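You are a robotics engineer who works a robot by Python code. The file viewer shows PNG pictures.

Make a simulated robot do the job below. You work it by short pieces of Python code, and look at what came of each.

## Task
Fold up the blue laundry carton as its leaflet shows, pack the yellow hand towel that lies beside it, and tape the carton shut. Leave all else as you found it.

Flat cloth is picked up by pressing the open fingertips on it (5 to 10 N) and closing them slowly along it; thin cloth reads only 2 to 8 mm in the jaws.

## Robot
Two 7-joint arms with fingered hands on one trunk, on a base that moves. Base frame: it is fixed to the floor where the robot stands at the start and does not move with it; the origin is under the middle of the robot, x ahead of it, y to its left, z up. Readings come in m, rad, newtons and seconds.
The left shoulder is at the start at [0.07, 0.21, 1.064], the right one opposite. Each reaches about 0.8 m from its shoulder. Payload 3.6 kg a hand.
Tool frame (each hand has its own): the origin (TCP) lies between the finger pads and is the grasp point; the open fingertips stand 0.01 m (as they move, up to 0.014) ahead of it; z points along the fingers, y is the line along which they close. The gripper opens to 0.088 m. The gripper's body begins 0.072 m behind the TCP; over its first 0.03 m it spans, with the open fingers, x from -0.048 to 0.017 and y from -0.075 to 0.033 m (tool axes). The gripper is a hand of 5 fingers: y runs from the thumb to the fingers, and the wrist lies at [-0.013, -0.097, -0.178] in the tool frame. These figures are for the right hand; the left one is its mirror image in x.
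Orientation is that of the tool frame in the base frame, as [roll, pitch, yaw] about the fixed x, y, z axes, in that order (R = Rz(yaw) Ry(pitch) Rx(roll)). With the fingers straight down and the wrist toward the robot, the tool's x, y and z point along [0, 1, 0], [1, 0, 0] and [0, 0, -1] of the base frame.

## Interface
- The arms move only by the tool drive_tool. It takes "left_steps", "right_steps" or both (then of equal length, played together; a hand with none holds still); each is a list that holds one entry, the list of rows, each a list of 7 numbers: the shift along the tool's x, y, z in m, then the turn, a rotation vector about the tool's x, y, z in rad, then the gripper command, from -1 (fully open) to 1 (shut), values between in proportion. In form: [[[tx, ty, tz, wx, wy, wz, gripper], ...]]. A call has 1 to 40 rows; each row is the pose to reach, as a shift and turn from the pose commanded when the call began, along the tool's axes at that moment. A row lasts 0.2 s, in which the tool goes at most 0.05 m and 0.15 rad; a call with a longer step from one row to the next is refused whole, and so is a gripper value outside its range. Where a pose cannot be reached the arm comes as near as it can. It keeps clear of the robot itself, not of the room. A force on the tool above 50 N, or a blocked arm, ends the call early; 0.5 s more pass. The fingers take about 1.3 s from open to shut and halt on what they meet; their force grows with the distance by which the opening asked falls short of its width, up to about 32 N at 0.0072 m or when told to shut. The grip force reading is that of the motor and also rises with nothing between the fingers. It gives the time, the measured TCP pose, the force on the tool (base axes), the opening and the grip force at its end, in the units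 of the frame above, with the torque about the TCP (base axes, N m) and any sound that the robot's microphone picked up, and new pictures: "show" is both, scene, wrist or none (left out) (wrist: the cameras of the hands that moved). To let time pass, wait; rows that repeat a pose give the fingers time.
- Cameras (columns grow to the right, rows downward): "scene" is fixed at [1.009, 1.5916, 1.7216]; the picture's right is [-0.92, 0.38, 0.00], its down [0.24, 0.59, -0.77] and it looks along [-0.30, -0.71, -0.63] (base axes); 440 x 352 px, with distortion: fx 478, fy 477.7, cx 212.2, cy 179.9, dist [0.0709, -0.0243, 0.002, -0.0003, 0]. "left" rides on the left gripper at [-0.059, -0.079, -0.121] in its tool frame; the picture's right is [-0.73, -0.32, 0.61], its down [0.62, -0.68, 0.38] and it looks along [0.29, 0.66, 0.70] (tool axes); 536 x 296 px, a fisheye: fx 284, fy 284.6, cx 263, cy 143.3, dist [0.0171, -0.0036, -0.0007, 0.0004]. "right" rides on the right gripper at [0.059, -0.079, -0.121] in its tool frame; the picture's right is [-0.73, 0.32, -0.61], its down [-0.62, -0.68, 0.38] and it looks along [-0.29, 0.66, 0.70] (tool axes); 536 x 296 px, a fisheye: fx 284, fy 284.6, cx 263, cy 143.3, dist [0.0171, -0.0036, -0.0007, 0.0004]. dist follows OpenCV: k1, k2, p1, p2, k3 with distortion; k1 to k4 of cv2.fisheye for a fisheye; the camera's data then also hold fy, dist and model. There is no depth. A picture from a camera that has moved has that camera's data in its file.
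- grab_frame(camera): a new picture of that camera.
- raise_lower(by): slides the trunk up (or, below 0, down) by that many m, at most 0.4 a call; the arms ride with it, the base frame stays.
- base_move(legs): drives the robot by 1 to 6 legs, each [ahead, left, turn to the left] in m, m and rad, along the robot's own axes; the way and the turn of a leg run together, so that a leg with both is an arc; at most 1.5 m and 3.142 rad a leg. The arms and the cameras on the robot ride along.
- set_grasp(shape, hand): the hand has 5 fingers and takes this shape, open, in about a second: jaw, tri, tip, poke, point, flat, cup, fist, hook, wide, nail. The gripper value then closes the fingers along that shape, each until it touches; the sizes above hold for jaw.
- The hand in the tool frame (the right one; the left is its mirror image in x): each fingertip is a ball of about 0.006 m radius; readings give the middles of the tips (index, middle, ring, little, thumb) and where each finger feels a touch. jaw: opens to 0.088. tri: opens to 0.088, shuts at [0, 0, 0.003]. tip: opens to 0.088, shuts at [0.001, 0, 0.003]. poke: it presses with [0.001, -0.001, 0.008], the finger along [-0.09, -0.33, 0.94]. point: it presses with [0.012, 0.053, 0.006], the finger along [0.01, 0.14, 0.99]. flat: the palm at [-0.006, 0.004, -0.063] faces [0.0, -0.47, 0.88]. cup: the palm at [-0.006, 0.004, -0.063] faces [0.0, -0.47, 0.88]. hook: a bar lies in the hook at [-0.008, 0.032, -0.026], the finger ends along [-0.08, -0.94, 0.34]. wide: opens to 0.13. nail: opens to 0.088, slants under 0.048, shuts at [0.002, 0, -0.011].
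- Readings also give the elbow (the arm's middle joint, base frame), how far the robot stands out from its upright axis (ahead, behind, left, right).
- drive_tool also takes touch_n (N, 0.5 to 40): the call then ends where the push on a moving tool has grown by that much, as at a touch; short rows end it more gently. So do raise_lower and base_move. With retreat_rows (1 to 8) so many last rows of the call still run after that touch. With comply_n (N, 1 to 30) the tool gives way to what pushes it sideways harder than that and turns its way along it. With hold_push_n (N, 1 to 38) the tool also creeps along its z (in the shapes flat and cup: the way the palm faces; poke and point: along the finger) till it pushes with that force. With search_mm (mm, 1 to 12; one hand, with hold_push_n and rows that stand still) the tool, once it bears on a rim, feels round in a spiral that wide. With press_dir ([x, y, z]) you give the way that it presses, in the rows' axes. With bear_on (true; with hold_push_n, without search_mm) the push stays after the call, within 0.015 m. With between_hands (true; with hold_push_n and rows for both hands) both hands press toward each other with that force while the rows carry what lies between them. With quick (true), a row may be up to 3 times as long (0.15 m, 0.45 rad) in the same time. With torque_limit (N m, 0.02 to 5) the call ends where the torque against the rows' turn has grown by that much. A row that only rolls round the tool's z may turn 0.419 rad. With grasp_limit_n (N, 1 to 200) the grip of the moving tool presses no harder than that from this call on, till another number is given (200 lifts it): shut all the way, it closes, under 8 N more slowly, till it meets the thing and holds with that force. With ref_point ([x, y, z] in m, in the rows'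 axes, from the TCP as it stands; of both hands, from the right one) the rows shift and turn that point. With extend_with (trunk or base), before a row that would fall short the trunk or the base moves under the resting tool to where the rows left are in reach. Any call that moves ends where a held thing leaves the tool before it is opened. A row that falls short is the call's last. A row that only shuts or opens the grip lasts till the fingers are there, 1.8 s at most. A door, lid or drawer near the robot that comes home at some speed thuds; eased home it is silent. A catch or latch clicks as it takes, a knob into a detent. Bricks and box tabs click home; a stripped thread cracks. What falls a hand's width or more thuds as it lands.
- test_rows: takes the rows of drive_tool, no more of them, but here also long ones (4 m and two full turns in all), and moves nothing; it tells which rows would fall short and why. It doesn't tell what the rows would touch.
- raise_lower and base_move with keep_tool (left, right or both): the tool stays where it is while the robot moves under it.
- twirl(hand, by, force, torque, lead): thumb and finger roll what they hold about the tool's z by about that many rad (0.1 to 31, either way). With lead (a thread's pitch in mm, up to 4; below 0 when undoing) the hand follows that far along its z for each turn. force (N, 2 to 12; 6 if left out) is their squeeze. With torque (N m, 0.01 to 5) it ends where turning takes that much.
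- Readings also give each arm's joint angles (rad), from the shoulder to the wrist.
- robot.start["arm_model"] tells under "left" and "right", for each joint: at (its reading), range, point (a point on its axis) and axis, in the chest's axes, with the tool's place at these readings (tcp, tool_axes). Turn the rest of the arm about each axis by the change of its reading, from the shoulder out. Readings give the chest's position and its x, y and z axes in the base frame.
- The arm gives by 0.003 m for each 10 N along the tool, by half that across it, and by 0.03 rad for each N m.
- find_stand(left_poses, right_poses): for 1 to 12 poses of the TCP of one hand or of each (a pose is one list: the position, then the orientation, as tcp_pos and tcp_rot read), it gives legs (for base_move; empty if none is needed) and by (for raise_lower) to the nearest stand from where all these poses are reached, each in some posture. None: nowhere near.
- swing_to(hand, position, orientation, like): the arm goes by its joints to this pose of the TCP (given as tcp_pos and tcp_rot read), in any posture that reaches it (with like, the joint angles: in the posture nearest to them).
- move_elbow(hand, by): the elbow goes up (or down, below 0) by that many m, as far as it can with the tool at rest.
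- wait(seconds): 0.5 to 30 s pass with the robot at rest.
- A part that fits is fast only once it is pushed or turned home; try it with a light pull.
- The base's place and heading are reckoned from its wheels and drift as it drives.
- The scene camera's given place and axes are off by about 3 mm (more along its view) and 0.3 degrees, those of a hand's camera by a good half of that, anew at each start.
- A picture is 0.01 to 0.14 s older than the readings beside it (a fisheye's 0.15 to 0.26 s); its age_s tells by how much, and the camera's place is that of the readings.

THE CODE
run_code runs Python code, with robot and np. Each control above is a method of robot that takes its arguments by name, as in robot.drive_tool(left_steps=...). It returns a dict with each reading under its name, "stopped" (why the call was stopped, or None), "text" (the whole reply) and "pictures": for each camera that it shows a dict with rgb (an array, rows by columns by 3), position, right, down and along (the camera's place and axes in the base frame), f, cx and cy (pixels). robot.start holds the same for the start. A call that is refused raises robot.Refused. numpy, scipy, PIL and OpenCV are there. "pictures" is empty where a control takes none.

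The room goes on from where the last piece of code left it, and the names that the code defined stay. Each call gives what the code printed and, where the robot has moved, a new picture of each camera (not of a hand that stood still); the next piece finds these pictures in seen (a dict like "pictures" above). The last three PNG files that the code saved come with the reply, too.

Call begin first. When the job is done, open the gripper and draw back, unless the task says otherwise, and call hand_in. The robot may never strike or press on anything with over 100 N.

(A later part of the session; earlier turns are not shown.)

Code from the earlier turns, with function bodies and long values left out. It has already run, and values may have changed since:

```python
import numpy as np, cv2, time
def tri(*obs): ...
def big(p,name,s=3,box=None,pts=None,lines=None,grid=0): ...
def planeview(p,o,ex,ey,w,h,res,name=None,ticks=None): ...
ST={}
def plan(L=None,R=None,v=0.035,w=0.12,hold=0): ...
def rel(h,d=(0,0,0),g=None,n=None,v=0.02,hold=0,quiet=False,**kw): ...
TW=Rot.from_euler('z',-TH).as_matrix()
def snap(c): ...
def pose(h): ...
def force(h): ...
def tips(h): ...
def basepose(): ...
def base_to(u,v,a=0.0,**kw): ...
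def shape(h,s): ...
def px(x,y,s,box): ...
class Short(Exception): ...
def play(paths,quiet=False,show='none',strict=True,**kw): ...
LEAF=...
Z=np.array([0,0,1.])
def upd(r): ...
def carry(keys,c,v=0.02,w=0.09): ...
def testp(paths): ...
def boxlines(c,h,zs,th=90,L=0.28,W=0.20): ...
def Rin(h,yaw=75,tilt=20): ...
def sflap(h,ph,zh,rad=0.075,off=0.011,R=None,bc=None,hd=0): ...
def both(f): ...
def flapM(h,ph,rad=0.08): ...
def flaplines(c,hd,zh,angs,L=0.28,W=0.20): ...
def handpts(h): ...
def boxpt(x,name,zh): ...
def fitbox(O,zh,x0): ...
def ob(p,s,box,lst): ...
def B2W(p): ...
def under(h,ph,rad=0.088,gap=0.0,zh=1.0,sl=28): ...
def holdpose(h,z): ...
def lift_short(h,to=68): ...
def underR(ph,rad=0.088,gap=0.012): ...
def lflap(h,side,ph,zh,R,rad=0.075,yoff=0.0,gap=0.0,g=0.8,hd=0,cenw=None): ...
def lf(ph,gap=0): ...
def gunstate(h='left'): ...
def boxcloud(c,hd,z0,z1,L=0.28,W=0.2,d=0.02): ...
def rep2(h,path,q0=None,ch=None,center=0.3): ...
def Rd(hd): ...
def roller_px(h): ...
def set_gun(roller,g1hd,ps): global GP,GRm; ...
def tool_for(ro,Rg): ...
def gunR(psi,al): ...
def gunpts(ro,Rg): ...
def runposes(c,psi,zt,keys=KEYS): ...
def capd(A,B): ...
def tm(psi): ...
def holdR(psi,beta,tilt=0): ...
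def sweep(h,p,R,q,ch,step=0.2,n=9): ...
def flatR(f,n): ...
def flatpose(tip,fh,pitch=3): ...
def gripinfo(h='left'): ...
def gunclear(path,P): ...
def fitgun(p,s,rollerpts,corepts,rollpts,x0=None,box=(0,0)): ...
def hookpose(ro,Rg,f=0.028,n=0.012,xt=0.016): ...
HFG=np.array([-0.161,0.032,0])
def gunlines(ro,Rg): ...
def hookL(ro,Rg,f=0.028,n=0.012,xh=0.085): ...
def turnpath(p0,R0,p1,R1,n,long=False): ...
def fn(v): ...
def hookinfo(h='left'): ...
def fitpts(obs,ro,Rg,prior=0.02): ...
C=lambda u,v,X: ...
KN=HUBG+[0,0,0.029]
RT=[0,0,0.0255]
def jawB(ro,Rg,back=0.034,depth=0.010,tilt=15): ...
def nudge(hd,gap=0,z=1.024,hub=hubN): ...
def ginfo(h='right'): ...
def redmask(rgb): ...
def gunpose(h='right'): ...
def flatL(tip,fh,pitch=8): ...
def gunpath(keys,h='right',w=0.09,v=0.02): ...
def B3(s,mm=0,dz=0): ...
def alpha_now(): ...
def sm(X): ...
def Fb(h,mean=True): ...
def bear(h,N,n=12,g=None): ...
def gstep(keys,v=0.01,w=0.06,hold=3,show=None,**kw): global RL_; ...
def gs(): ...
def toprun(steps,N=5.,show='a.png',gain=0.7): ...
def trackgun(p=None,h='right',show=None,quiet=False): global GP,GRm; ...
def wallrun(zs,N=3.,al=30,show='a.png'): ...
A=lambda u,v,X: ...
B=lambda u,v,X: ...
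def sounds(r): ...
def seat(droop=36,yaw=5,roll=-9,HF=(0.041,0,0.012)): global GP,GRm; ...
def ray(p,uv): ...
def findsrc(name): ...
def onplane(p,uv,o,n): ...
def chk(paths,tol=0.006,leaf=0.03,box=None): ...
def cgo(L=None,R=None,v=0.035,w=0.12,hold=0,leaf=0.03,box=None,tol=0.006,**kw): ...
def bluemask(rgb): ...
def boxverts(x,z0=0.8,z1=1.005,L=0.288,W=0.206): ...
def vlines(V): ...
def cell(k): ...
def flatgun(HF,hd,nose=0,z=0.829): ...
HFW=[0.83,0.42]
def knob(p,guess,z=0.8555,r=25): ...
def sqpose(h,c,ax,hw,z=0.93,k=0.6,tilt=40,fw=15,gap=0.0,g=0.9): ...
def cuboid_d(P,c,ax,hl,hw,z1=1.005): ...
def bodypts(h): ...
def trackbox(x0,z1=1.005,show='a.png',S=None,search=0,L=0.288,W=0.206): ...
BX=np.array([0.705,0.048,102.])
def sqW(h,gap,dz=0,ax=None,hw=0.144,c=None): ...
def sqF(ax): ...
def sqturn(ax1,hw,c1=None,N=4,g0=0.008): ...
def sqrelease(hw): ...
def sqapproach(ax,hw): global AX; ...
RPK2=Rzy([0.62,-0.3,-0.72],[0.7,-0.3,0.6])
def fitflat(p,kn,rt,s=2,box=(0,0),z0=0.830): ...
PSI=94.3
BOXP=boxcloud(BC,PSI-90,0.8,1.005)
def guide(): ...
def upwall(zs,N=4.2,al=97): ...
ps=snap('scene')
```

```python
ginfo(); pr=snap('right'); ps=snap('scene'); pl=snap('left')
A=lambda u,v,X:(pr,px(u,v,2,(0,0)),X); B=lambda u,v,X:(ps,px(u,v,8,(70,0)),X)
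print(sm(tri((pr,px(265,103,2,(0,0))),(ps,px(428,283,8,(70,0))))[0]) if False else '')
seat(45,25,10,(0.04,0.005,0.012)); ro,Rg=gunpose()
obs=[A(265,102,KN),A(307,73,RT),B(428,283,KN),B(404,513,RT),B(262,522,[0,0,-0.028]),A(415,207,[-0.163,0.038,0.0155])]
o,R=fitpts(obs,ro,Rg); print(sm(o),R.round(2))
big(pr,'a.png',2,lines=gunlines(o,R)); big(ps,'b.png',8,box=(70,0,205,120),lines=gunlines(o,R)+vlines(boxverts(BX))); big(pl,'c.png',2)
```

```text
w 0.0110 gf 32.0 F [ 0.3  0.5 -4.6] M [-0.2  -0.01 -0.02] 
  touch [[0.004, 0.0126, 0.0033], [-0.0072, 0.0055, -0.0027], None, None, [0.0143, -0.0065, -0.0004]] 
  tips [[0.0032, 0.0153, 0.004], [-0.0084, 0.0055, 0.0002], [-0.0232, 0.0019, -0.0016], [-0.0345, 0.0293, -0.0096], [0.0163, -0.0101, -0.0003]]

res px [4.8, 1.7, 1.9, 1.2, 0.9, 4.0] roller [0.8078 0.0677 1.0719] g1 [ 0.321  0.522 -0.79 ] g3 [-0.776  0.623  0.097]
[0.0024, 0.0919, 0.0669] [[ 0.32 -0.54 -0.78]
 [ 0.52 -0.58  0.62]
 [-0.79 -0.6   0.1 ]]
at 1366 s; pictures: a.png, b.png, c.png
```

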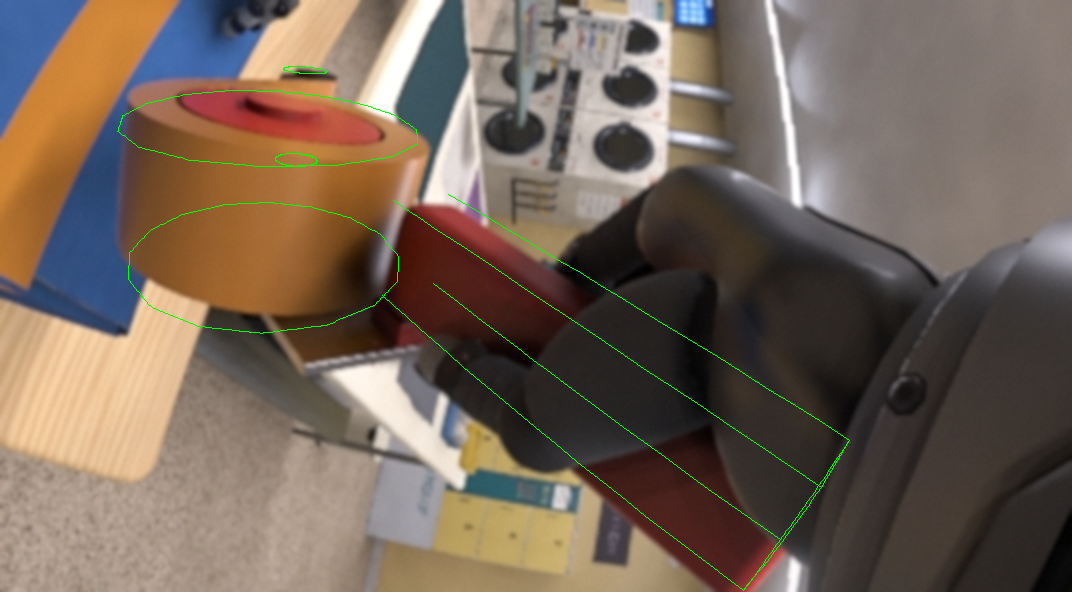

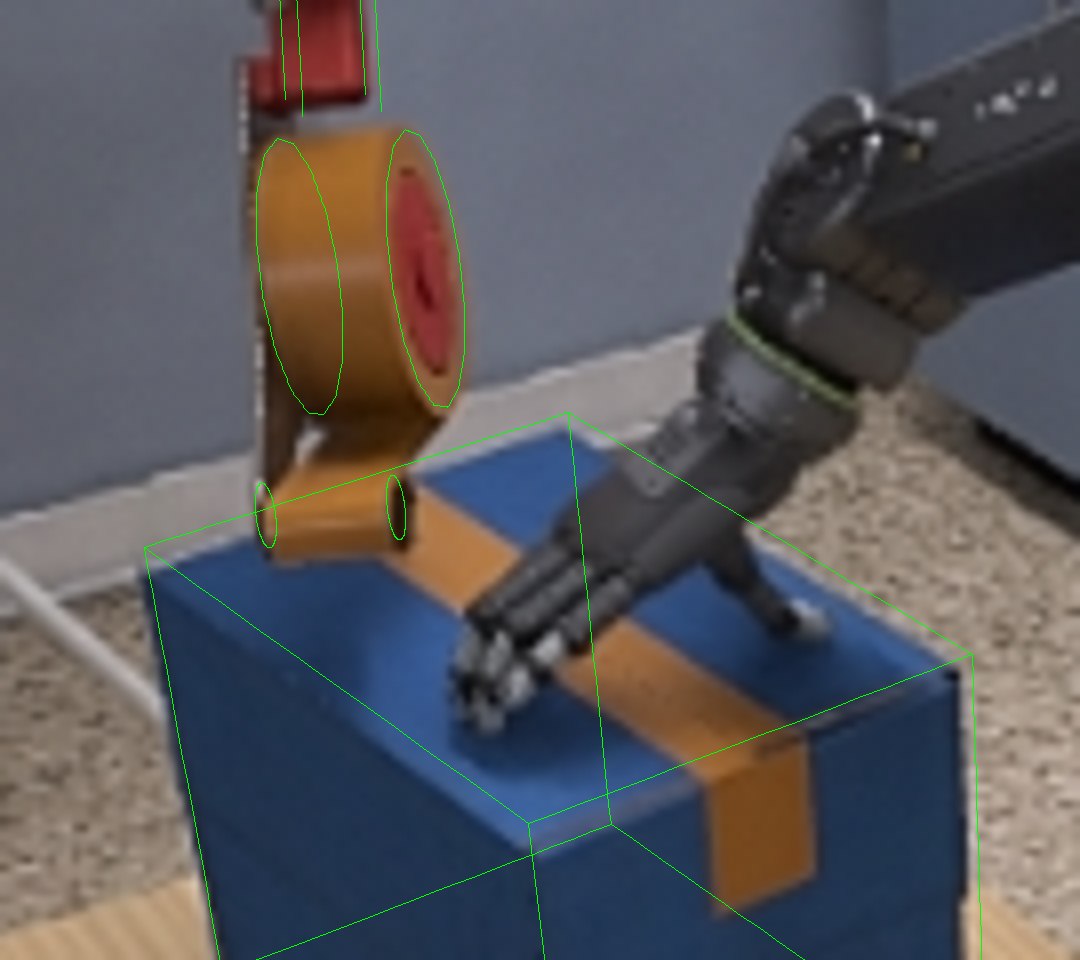

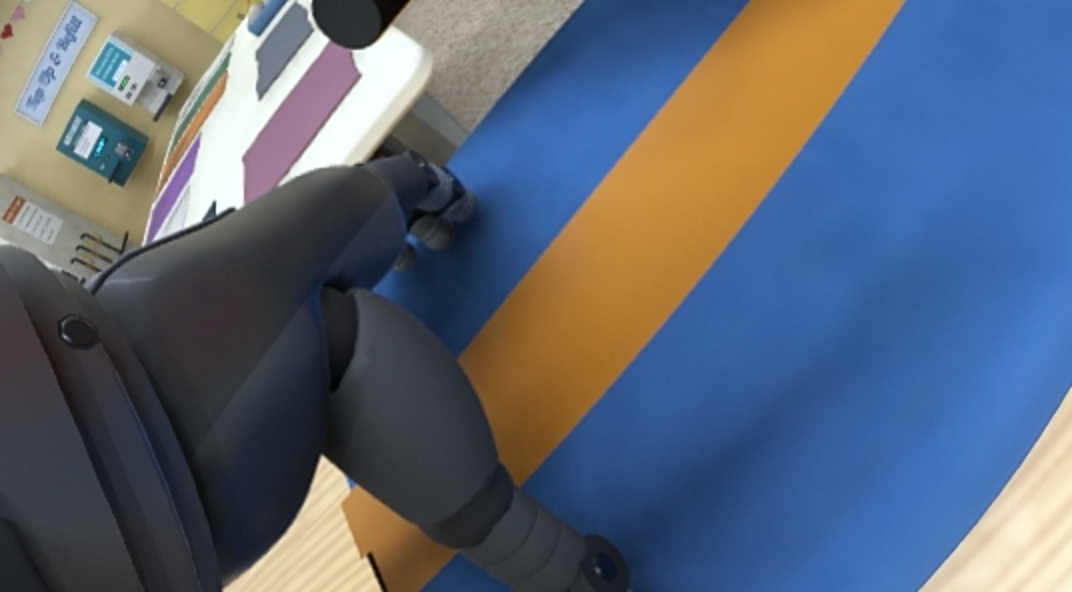

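```python
p,Rt=pose('right'); GP=Rt.T@(o-p); GRm=Rt.T@R; print(GRm.round(2),GP+GRm@HFG)
rel('left',(0,0.01,0.03),v=0.01,quiet=True); rel('left',(-0.02,0.18,0.07),quiet=True)
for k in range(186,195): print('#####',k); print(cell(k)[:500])
big(snap('scene'),'b.png',8,box=(70,0,205,120))
```

```text
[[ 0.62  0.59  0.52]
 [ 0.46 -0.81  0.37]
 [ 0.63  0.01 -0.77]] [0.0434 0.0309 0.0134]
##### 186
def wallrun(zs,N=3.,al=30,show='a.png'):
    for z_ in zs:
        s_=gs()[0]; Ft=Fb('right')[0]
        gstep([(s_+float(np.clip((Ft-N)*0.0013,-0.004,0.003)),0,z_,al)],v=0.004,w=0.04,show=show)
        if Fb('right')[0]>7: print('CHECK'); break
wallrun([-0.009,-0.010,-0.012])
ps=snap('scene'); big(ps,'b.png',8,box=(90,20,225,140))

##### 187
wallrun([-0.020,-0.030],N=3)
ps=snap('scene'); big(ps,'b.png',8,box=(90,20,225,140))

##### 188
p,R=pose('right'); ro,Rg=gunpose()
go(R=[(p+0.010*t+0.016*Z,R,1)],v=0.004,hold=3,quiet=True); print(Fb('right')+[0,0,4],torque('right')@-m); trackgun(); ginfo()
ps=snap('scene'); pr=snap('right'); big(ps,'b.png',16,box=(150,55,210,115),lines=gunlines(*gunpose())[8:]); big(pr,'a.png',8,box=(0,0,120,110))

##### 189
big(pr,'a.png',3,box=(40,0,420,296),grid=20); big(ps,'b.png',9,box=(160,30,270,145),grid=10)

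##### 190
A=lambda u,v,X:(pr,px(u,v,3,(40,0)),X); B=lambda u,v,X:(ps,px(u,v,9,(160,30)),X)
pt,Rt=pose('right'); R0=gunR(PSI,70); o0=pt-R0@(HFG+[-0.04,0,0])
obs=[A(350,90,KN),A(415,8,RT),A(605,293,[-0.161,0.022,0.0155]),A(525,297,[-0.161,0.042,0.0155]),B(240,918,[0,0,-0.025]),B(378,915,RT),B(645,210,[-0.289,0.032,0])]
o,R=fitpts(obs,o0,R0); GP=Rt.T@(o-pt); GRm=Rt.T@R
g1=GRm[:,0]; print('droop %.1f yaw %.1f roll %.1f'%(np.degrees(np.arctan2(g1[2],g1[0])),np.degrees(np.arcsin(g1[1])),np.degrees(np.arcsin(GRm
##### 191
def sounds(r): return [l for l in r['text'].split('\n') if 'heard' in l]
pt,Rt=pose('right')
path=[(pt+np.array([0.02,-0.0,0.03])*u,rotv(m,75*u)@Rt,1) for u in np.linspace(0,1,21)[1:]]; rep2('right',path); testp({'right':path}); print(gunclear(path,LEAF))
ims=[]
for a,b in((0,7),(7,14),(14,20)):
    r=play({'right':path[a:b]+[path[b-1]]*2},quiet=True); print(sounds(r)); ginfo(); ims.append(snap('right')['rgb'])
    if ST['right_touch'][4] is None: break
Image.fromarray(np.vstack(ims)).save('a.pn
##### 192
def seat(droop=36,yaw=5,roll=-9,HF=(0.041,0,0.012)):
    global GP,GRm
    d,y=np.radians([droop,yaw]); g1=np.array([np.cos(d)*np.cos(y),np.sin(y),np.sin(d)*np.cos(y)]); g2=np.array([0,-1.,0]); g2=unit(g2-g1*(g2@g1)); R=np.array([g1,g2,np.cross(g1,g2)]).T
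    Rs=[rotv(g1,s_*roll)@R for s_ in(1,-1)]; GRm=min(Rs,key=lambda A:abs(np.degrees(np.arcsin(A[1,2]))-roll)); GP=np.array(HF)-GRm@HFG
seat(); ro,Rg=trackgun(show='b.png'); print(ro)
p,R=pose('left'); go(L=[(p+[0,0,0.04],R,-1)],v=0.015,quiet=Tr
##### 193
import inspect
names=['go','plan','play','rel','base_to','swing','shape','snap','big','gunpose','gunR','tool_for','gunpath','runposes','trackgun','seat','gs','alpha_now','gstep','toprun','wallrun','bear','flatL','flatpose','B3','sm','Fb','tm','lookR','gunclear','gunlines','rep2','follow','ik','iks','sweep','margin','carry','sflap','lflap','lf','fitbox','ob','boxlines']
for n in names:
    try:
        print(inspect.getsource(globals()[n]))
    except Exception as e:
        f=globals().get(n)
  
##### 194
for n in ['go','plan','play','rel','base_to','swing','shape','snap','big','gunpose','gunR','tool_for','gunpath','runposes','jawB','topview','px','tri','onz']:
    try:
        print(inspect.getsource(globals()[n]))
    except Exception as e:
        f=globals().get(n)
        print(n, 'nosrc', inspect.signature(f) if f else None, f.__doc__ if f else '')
at 1371 s; pictures: scene, left, b.png
```

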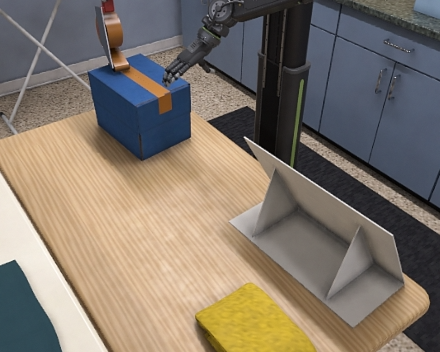

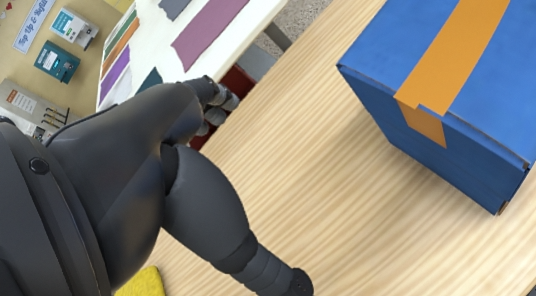

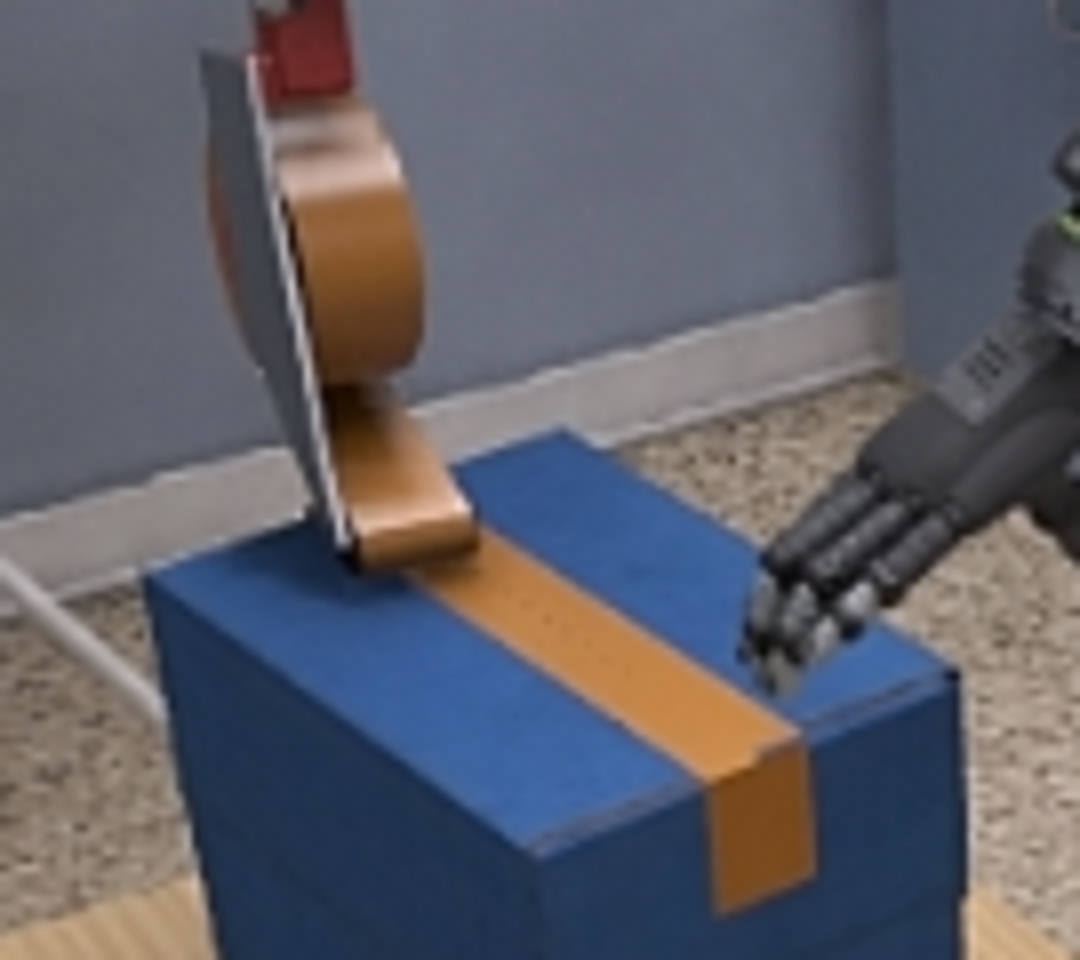

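```python
r=upd(robot.wait(seconds=0.6)); print(sounds(r),Fb('right')+[0,0,4]); ginfo()
seat(38,8,-5,(0.04,0,0.012)); trackgun(); trackgun(show='a.png')
pr=snap('right'); big(pr,'b.png',6,box=(0,0,180,160))
```

```text
[] [0.3 0.6 0.1]
 w 0.0120 gf 31.4 F [ 0.7  0.8 -3.3] M [ 0.01 -0.04 -0.02] 
  touch [[0.0034, 0.0111, 0.0033], [-0.0064, 0.0109, -0.0038], None, None, [0.0, -0.0118, 0.0019]] 
  tips [[0.005, 0.013, 0.0023], [-0.0089, 0.007, 0.0017], [-0.0225, 0.0032, -0.0008], [-0.0346, 0.0299, -0.0104], [0.0004, -0.0157, 0.0023]]
  trk 0.0004/27 hand: droop 36.6 yaw 1.9 roll -13.4 HF [ 0.043 -0.002  0.012] | roller s -0.0625 m 0.0226 z 0.0184 alpha 100.6 skew 8.9 lean -3.2
  trk 0.0004/27 hand: droop 36.6 yaw 1.8 roll -13.2 HF [ 0.043 -0.002  0.013] | roller s -0.0627 m 0.0228 z 0.0182 alpha 100.5 skew 9.1 lean -3.1
at 1371 s; pictures: scene, a.png, b.png
```

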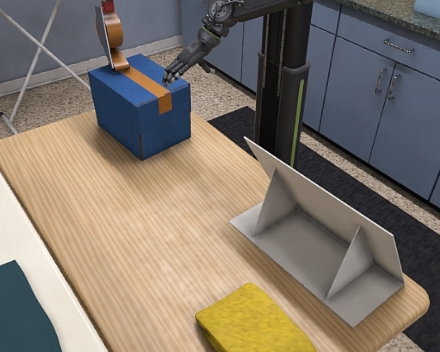

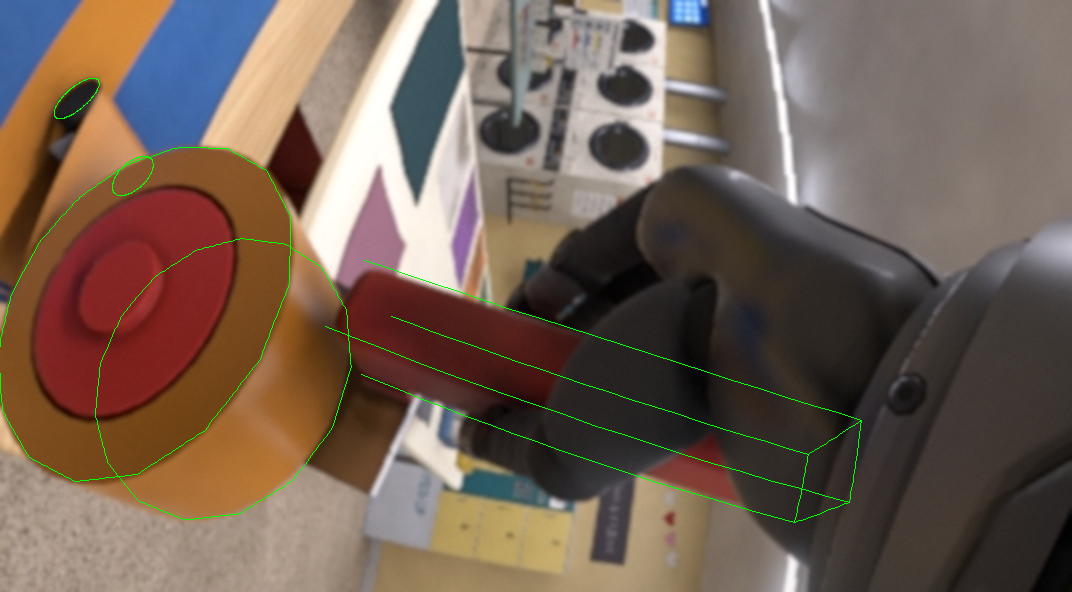

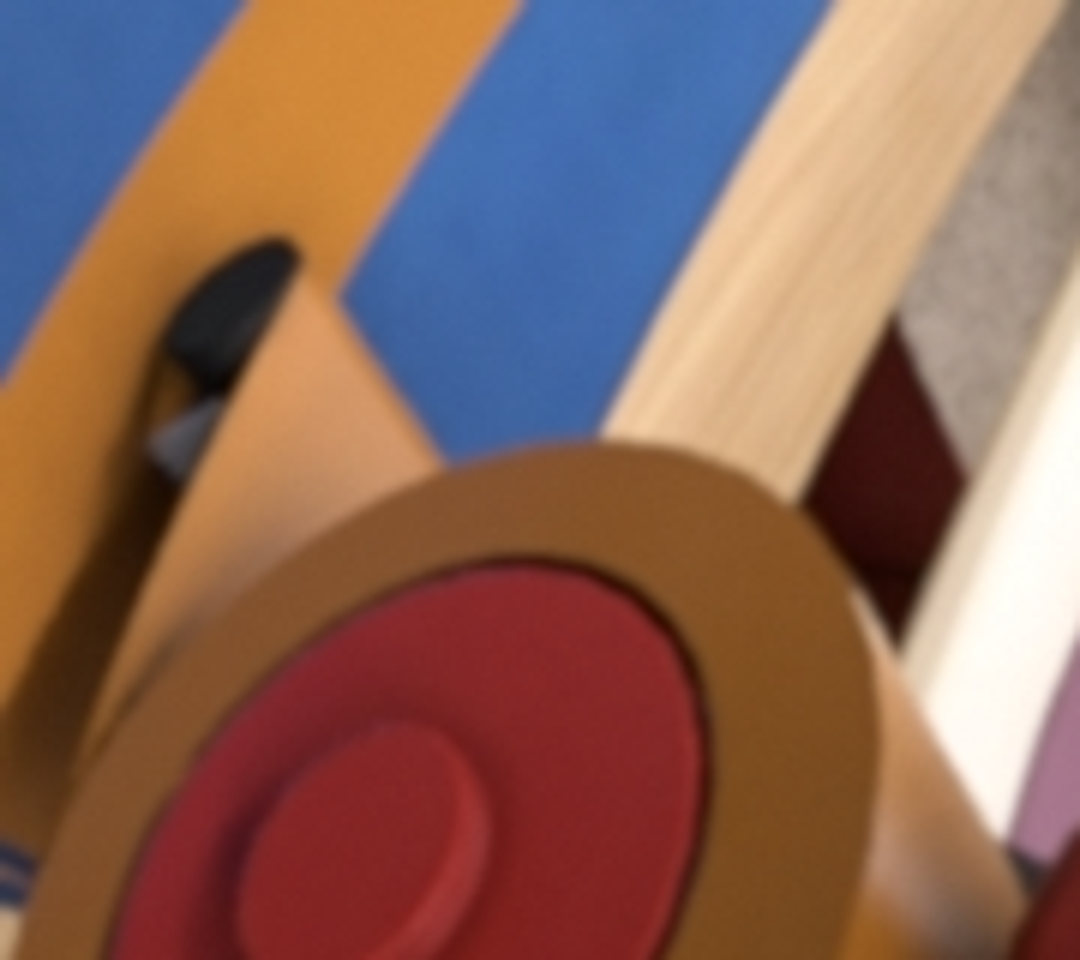

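```python
r=rel('right',(0,0,0.04),v=0.008,quiet=True); print(sounds(r))
gstep([(-0.24,0.02,0.05,100)],v=0.02); gstep([(-0.25,0.03,-0.03,100)],v=0.02)
pr=snap('right'); big(pr,'a.png',5,box=(0,0,220,160))
t,m=tm(PSI); planeview(pr,B3(-0.1425,-0.11,0.02),m,-Z,0.22,0.15,0.00025,'b.png')
planeview(pr,B3(-0.16,-0.11,0.0),m,t,0.22,0.15,0.00025,'c.png');
```

```text
[]
t=1377 F(t,m,z) [0.  0.  0.1] M -0.02 w 0.0119 L [-0.  -0.  -0.2] []
  trk 0.0005/27 hand: droop 35.9 yaw 0.4 roll -13.6 HF [ 0.043 -0.002  0.014] | roller s -0.2414 m 0.0182 z 0.0484 alpha 99.5 skew -1.0 lean 0.3
t=1379 F(t,m,z) [ 0.1  0.2 -0.3] M -0.04 w 0.0119 L [0.3 0.2 0. ] []
  trk 0.0005/27 hand: droop 36.0 yaw 1.1 roll -12.7 HF [ 0.044 -0.002  0.011] | roller s -0.2506 m 0.0258 z -0.0283 alpha 100.2 skew 1.3 lean 0.7
at 1379 s; pictures: scene, right, a.png, b.png, c.png
```

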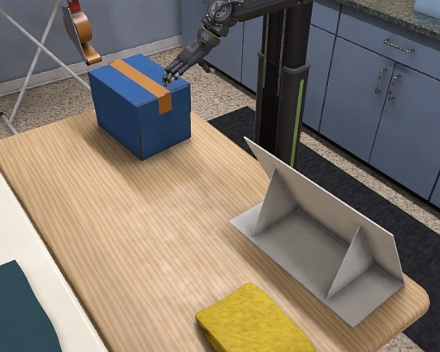

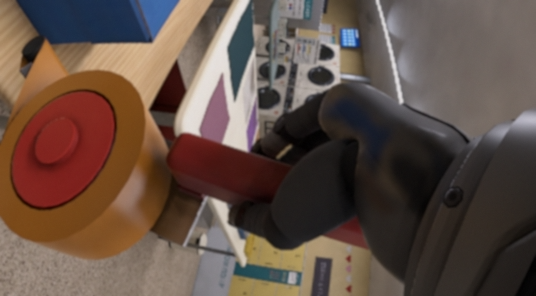

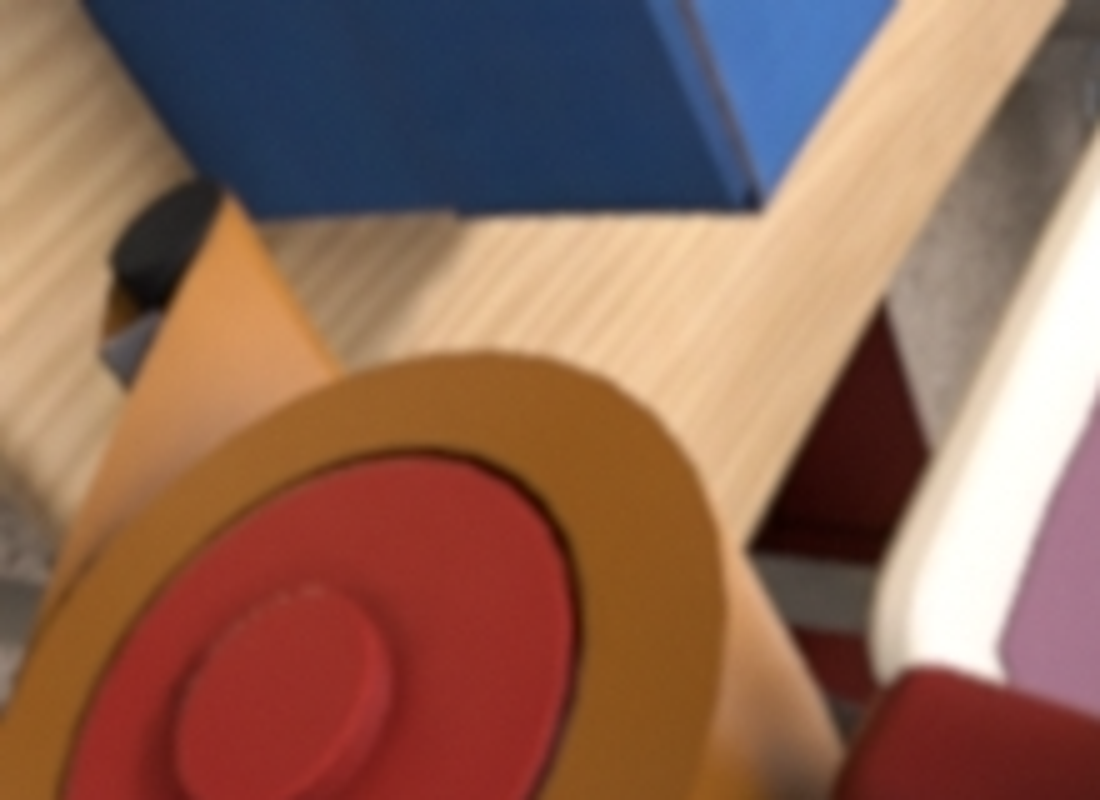

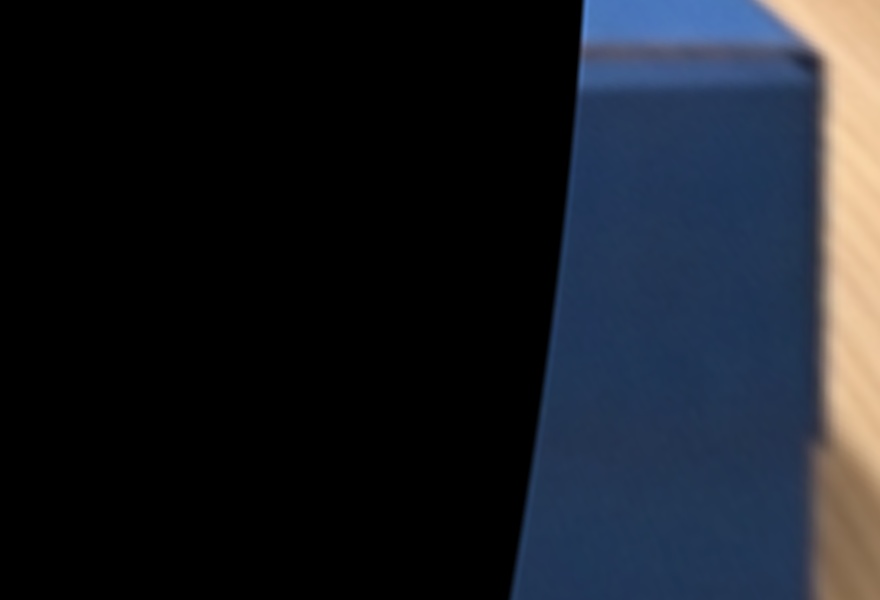

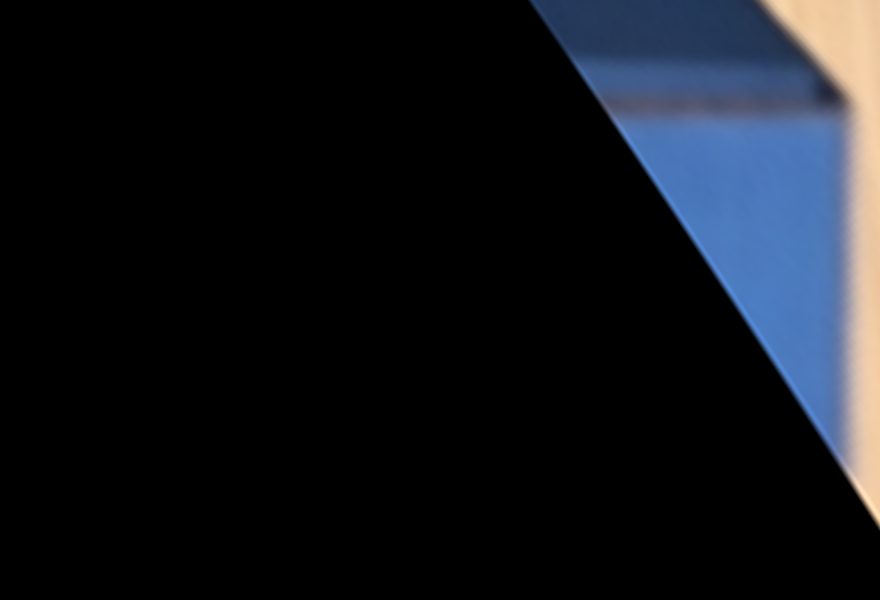

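```python
gstep([(-0.225,-0.075,-0.03,100)],v=0.02)
pr=snap('right'); big(pr,'a.png',5,box=(0,0,220,160))
planeview(pr,B3(-0.1425,-0.11,0.02),m,-Z,0.22,0.15,0.00025,'b.png')
planeview(pr,B3(-0.16,-0.11,0.0),m,t,0.22,0.15,0.00025,'c.png');
```

```text
t=1381.6
  R p=[ 0.6902 -0.2339  1.1874] y=[0.12 0.97 0.19] z=[ 0.84 -0.   -0.55] F=[ 0.   0.  -2.9] w=0.0108 gf=32.1 q=[ 2.3  1.5 -2.6  2.2 -0.2  0.   0.5]
  left_mean force: [-0.04, -0.07, 0.0]
  right_mean force: [-0.04, 0.07, -3.56]
  right_touch: [[0.0057, 0.0106, 0.0045], [-0.0073, 0.0114, -0.0045], [-0.0233, 0.0108, -0.0153], -, [0.001, -0.0104, 0.0012]]
  right hand out of reach, approached as far as the arm can: row 9 (row 9: the arm is stretched; short by 0.004 m and 0.0 rad)
Traceback (most recent call last):
  File "code255", line 1, in <module>
    gstep([(-0.225,-0.075,-0.03,100)],v=0.02)
    ~~~~~^^^^^^^^^^^^^^^^^^^^^^^^^^^^^^^^^^^^
  File "code170", line 4, in gstep
    r=play({'right':path},quiet=True,**kw); global RL_; RL_=r
Short: fell short or stopped
at 1382 s; pictures: scene, right
```

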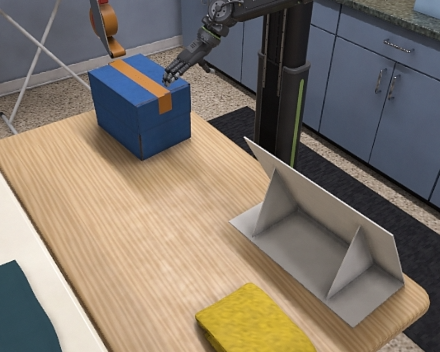

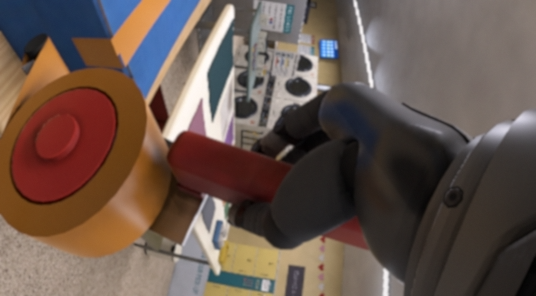

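```python
trackgun()
pr=snap('right'); big(pr,'a.png',5,box=(0,0,220,160))
planeview(pr,B3(-0.1425,-0.11,0.02),m,-Z,0.22,0.15,0.00025,'b.png')
planeview(pr,B3(-0.16,-0.11,0.0),m,t,0.22,0.15,0.00025,'c.png');
```

```text
trk 0.0003/27 hand: droop 35.9 yaw 1.6 roll -11.2 HF [ 0.043 -0.001  0.012] | roller s -0.2163 m -0.0480 z -0.0102 alpha 101.8 skew 0.9 lean -4.2
at 1382 s; pictures: a.png, b.png, c.png
```

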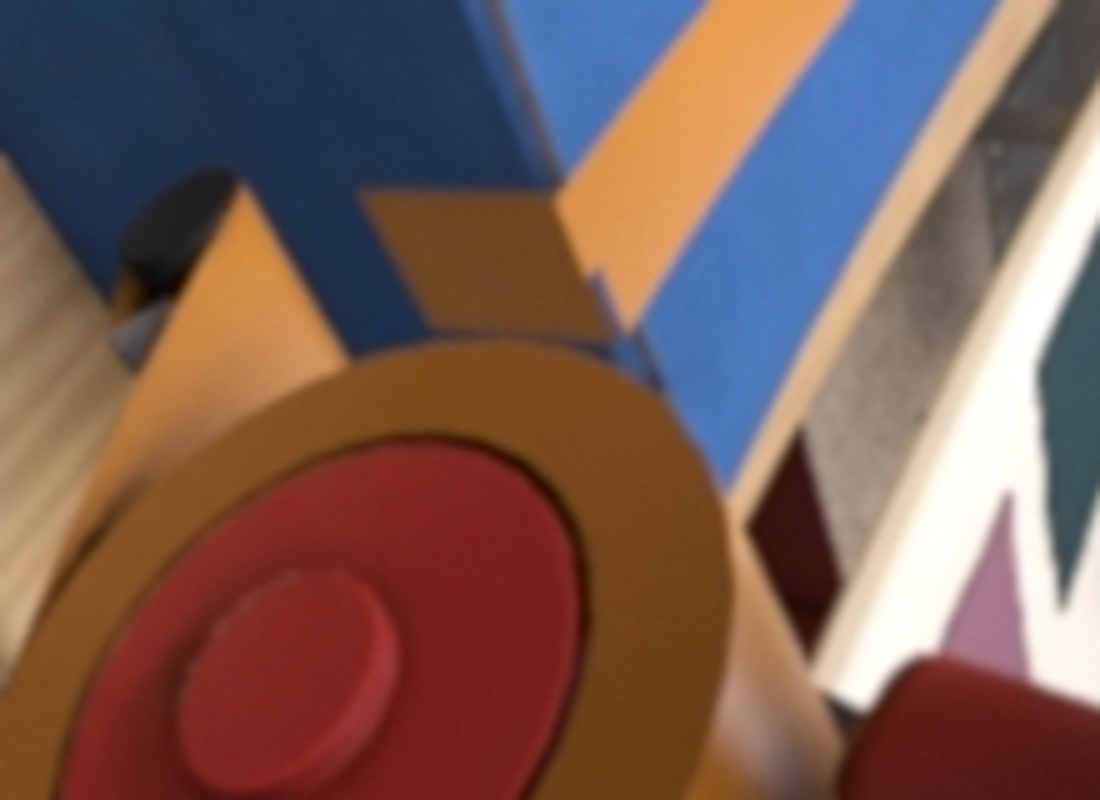

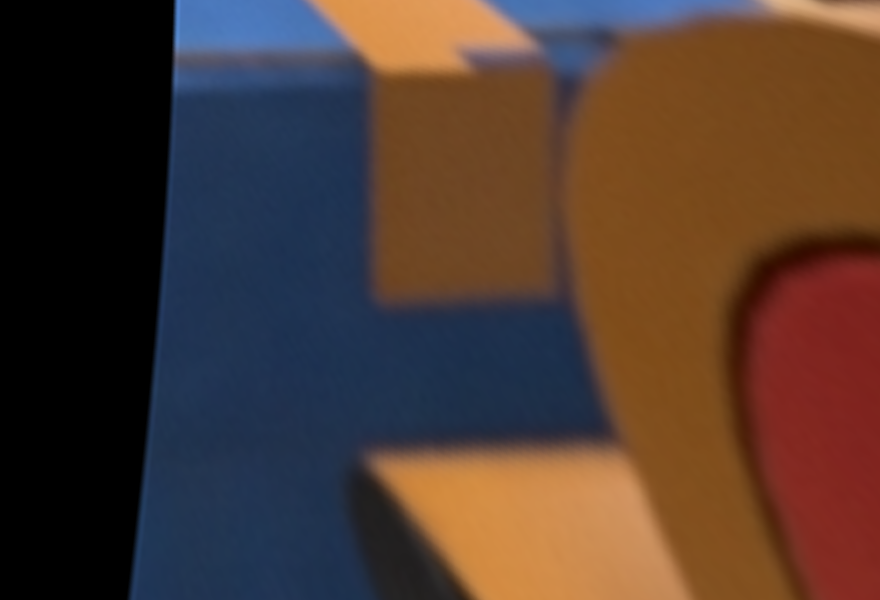

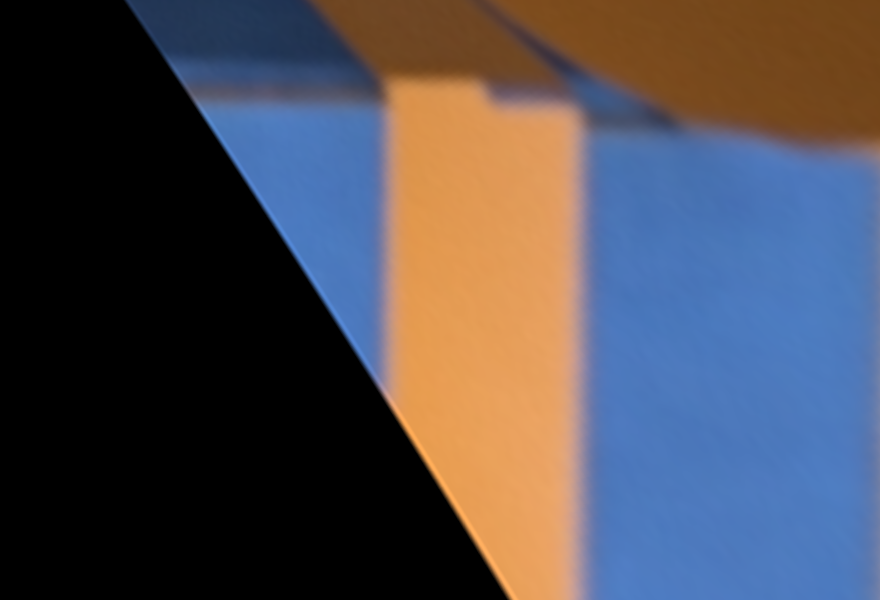

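```python
def park_left(z=1.25):
    b=basepose(); pl=plan(L=[(np.array([b[0]+0.56,b[1]+0.27,z]),RPK2,-1)]); chk(pl,leaf=0.05)
    if testp(pl): play(pl,quiet=True)
    else: raise Short('park')
park_left()
shape('left','jaw')
path=gunpath([(B3(-0.21,0.02,0.0),gunR(PSI,100)),(B3(-0.20,0.06,0.07),gunR(PSI-8,100)),(np.array([0.83,-0.10,1.08]),gunR(83,100))],v=0.025); chk({'right':path}); print(gunclear(path,BOXP))
if testp({'right':path}): play({'right':path},quiet=True)
trackgun()
base_to(0.21,0.53,0); trackgun(); print(gunpose()[0])
ro,Rg=gunpose(); roF,RgF=flatgun(HFW,55,15,0.87)
path=gunpath([(np.array([0.88,0.42,1.05]),Rg),(np.array([0.88,0.42,0.93]),Rg),(roF,RgF)]); print(len(path),gunclear(path,BOXP),gunclear(path,LEAF)); chk({'right':path},box=0.03); testp({'right':path})
```

```text
left err 0.000 0.000 marg 0.34 leaf 0.233 box 0.162 qend [ 0.62  1.47 -0.78  2.17  0.12 -0.25  1.34]
7 rows: every row is in reach
right err 0.000 0.001 marg 0.16 leaf 0.736 box 0.212 qend [ 0.92  0.79 -0.61  1.77 -2.17  0.91  2.3 ]
0.061
11 rows: every row is in reach
  trk 0.0003/27 hand: droop 36.3 yaw 2.6 roll -11.9 HF [ 0.043 -0.001  0.012] | roller s -0.1694 m 0.0952 z 0.0626 alpha 98.9 skew 10.6 lean 1.3
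t=1392.5
  L p=[0.7617 0.8007 1.2486] y=[ 0.67 -0.28  0.69] z=[ 0.63 -0.29 -0.72] F=[0.8 1.2 0.2] w=0.0877 gf=0.1 q=[ 1.4  1.5 -1.6  2.1 -0.1 -0.2  1.6]
  R p=[0.8896 0.3219 1.2625] y=[0.3  0.95 0.11] z=[ 0.76 -0.17 -0.63] F=[ 0.2 -0.3 -4.2] w=0.0116 gf=32.2 q=[ 2.2  0.8 -2.4  1.7  0.6 -0.2  0.4]
  right_touch: [[0.0051, 0.0112, 0.0037], [-0.008, 0.0106, -0.0043], [-0.0229, 0.0105, -0.0145], -, [0.0013, -0.0109, 0.0015]]
base [0.2093 0.5274 0.015 ]
  trk 0.0004/27 hand: droop 36.6 yaw 2.1 roll -10.1 HF [ 0.045 -0.001  0.011] | roller s 0.3153 m 0.1825 z 0.0616 alpha 98.6 skew 11.6 lean 1.4
[0.8747 0.3865 1.0666]
33 0.061 0.096
right err 0.000 0.000 marg 0.40 leaf 0.137 box 0.070 qend [ 0.57  0.46 -0.91  1.35  0.28 -1.02  1.59]
33 rows: every row is in reach
at 1392 s; pictures: scene, right, left
```

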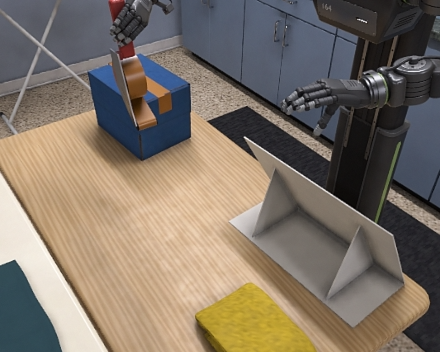

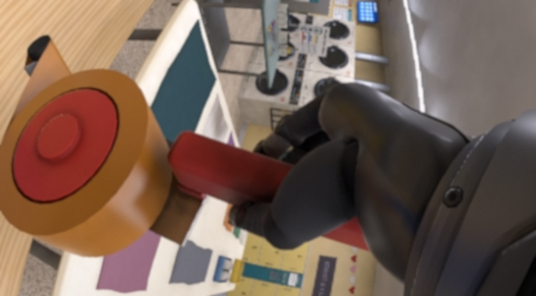

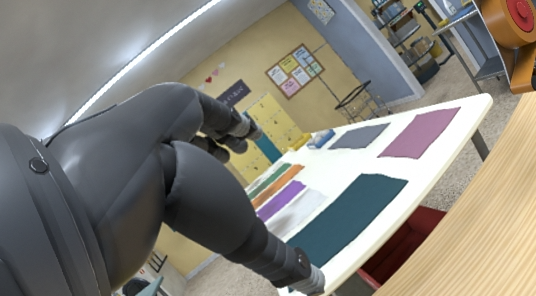

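```python
for a in range(0,len(path),9):
    play({'right':path[a:a+9]},quiet=True); o,R=trackgun(show='a.png')
    if (GP+GRm@HFG)[0]>0.052 or gunpts(o,R)[:,2].min()<0.815: raise Short('look')
ims=[]
for k in range(12):
    low=tips('right')[:,2].min()
    if low<0.8145: break
    rel('right',(0,0,-min(0.012,low-0.8125)),v=0.003,hold=3,quiet=True); o,R=trackgun(quiet=True); g1=GRm[:,0]
    print('tips %.4f low %.3f'%(tips('right')[:,2].min(),gunpts(o,R)[:,2].min()),R[2].round(2),(TW@np.array(ST['right_mean force'])).round(1),ST['right_width'],sounds(ST) if 'text' in ST else '')
trackgun(show='a.png');
```

```text
trk 0.0004/27 hand: droop 36.7 yaw 2.1 roll -10.1 HF [ 0.04  -0.001  0.012] | roller s 0.3546 m 0.1972 z -0.0745 alpha 101.2 skew 15.2 lean 3.2
  trk 0.0006/17 hand: droop 36.9 yaw 0.8 roll -13.2 HF [ 0.044 -0.001  0.012] | roller s 0.3876 m 0.2180 z -0.1015 alpha 128.7 skew 36.5 lean 26.8
  trk 0.0005/27 hand: droop 37.2 yaw 0.6 roll -13.8 HF [ 0.043 -0.001  0.015] | roller s 0.4327 m 0.2438 z -0.1242 alpha 151.4 skew 31.6 lean 56.5
  trk 0.0004/27 hand: droop 36.9 yaw 1.5 roll -12.4 HF [ 0.042 -0.001  0.014] | roller s 0.4575 m 0.2672 z -0.1399 alpha 160.6 skew 13.3 lean 74.5
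tips 0.8849 low 0.825 [-0.27 -0.03  0.96] [-0.2  0.1 -4.4] 0.0111 
tips 0.8726 low 0.813 [-0.27 -0.05  0.96] [-0.1 -0.2 -4.2] 0.0112 
tips 0.8607 low 0.801 [-0.26 -0.05  0.96] [-0.2  0.2 -4.3] 0.0112 
tips 0.8479 low 0.801 [-0.21 -0.07  0.98] [ 0.1 -0.3 -1.7] 0.0116 
tips 0.8362 low 0.798 [-0.16 -0.08  0.98] [ 0.2 -0.8 -1.4] 0.012 
tips 0.8238 low 0.799 [-0.11 -0.09  0.99] [-0.5 -0.8 -0.7] 0.0115 
tips 0.8123 low 0.793 [-0.08 -0.2   0.98] [ 0.2 -0.4 -1.9] 0.0073 
  trk 0.0003/27 hand: droop 25.9 yaw -0.7 roll -22.7 HF [ 0.051 -0.003 -0.004] | roller s 0.4637 m 0.2723 z -0.1675 alpha 174.2 skew 10.7 lean 77.5
at 1415 s; pictures: scene, right, a.png
```

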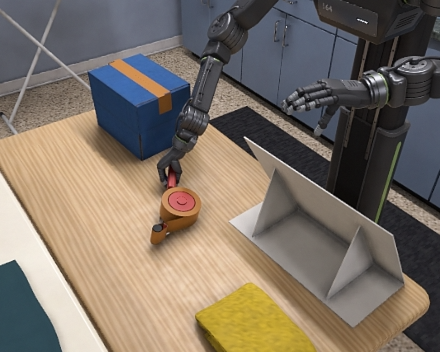

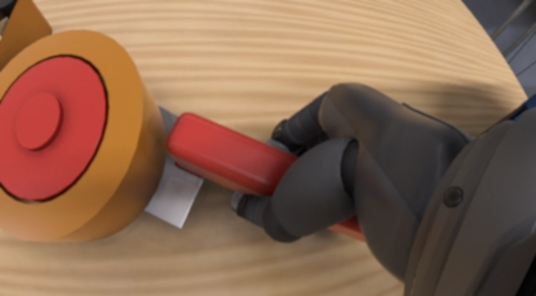

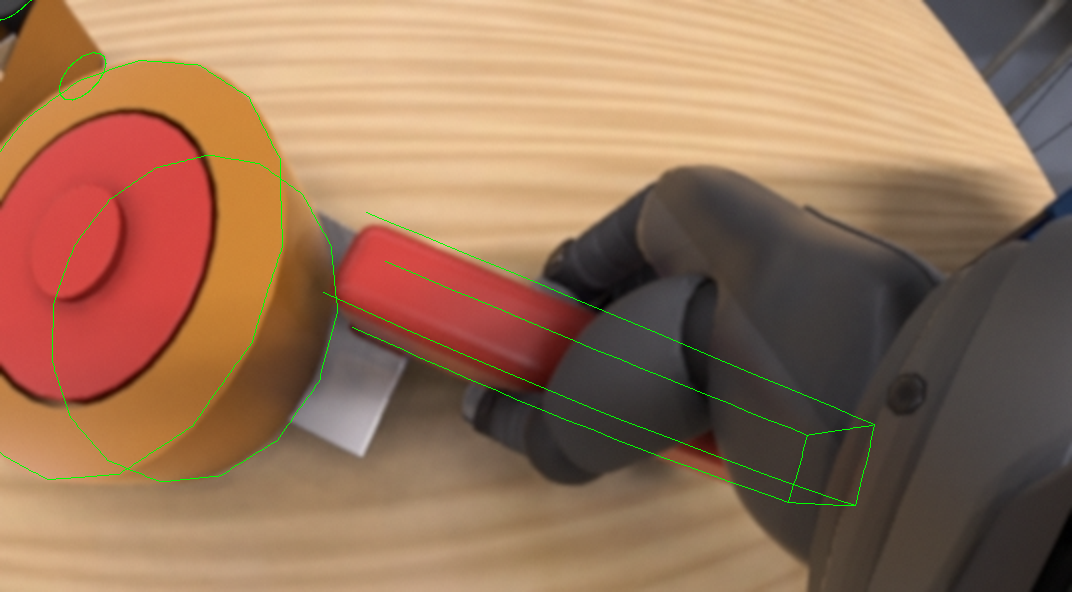

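```python
p,R=pose('right'); G_=[0.85,0.75,0.7,0.65,0.6,0.55,0.5,0.4,0.3,0.15,0,-0.15,-0.3,-0.3]
r=play({'right':[(p+Z*0.006*max(0,(i-6)/7),R,g) for i,g in enumerate(G_)]},quiet=True); print(sounds(r),force('right').round(1))
rel('right',(0,0,0.10),v=0.012,quiet=True)
pr=snap('right'); big(pr,'a.png',2,grid=20)
```

```text
[] [-0.3 -0.7 -0.7]
at 1421 s; pictures: scene, right, a.png
```

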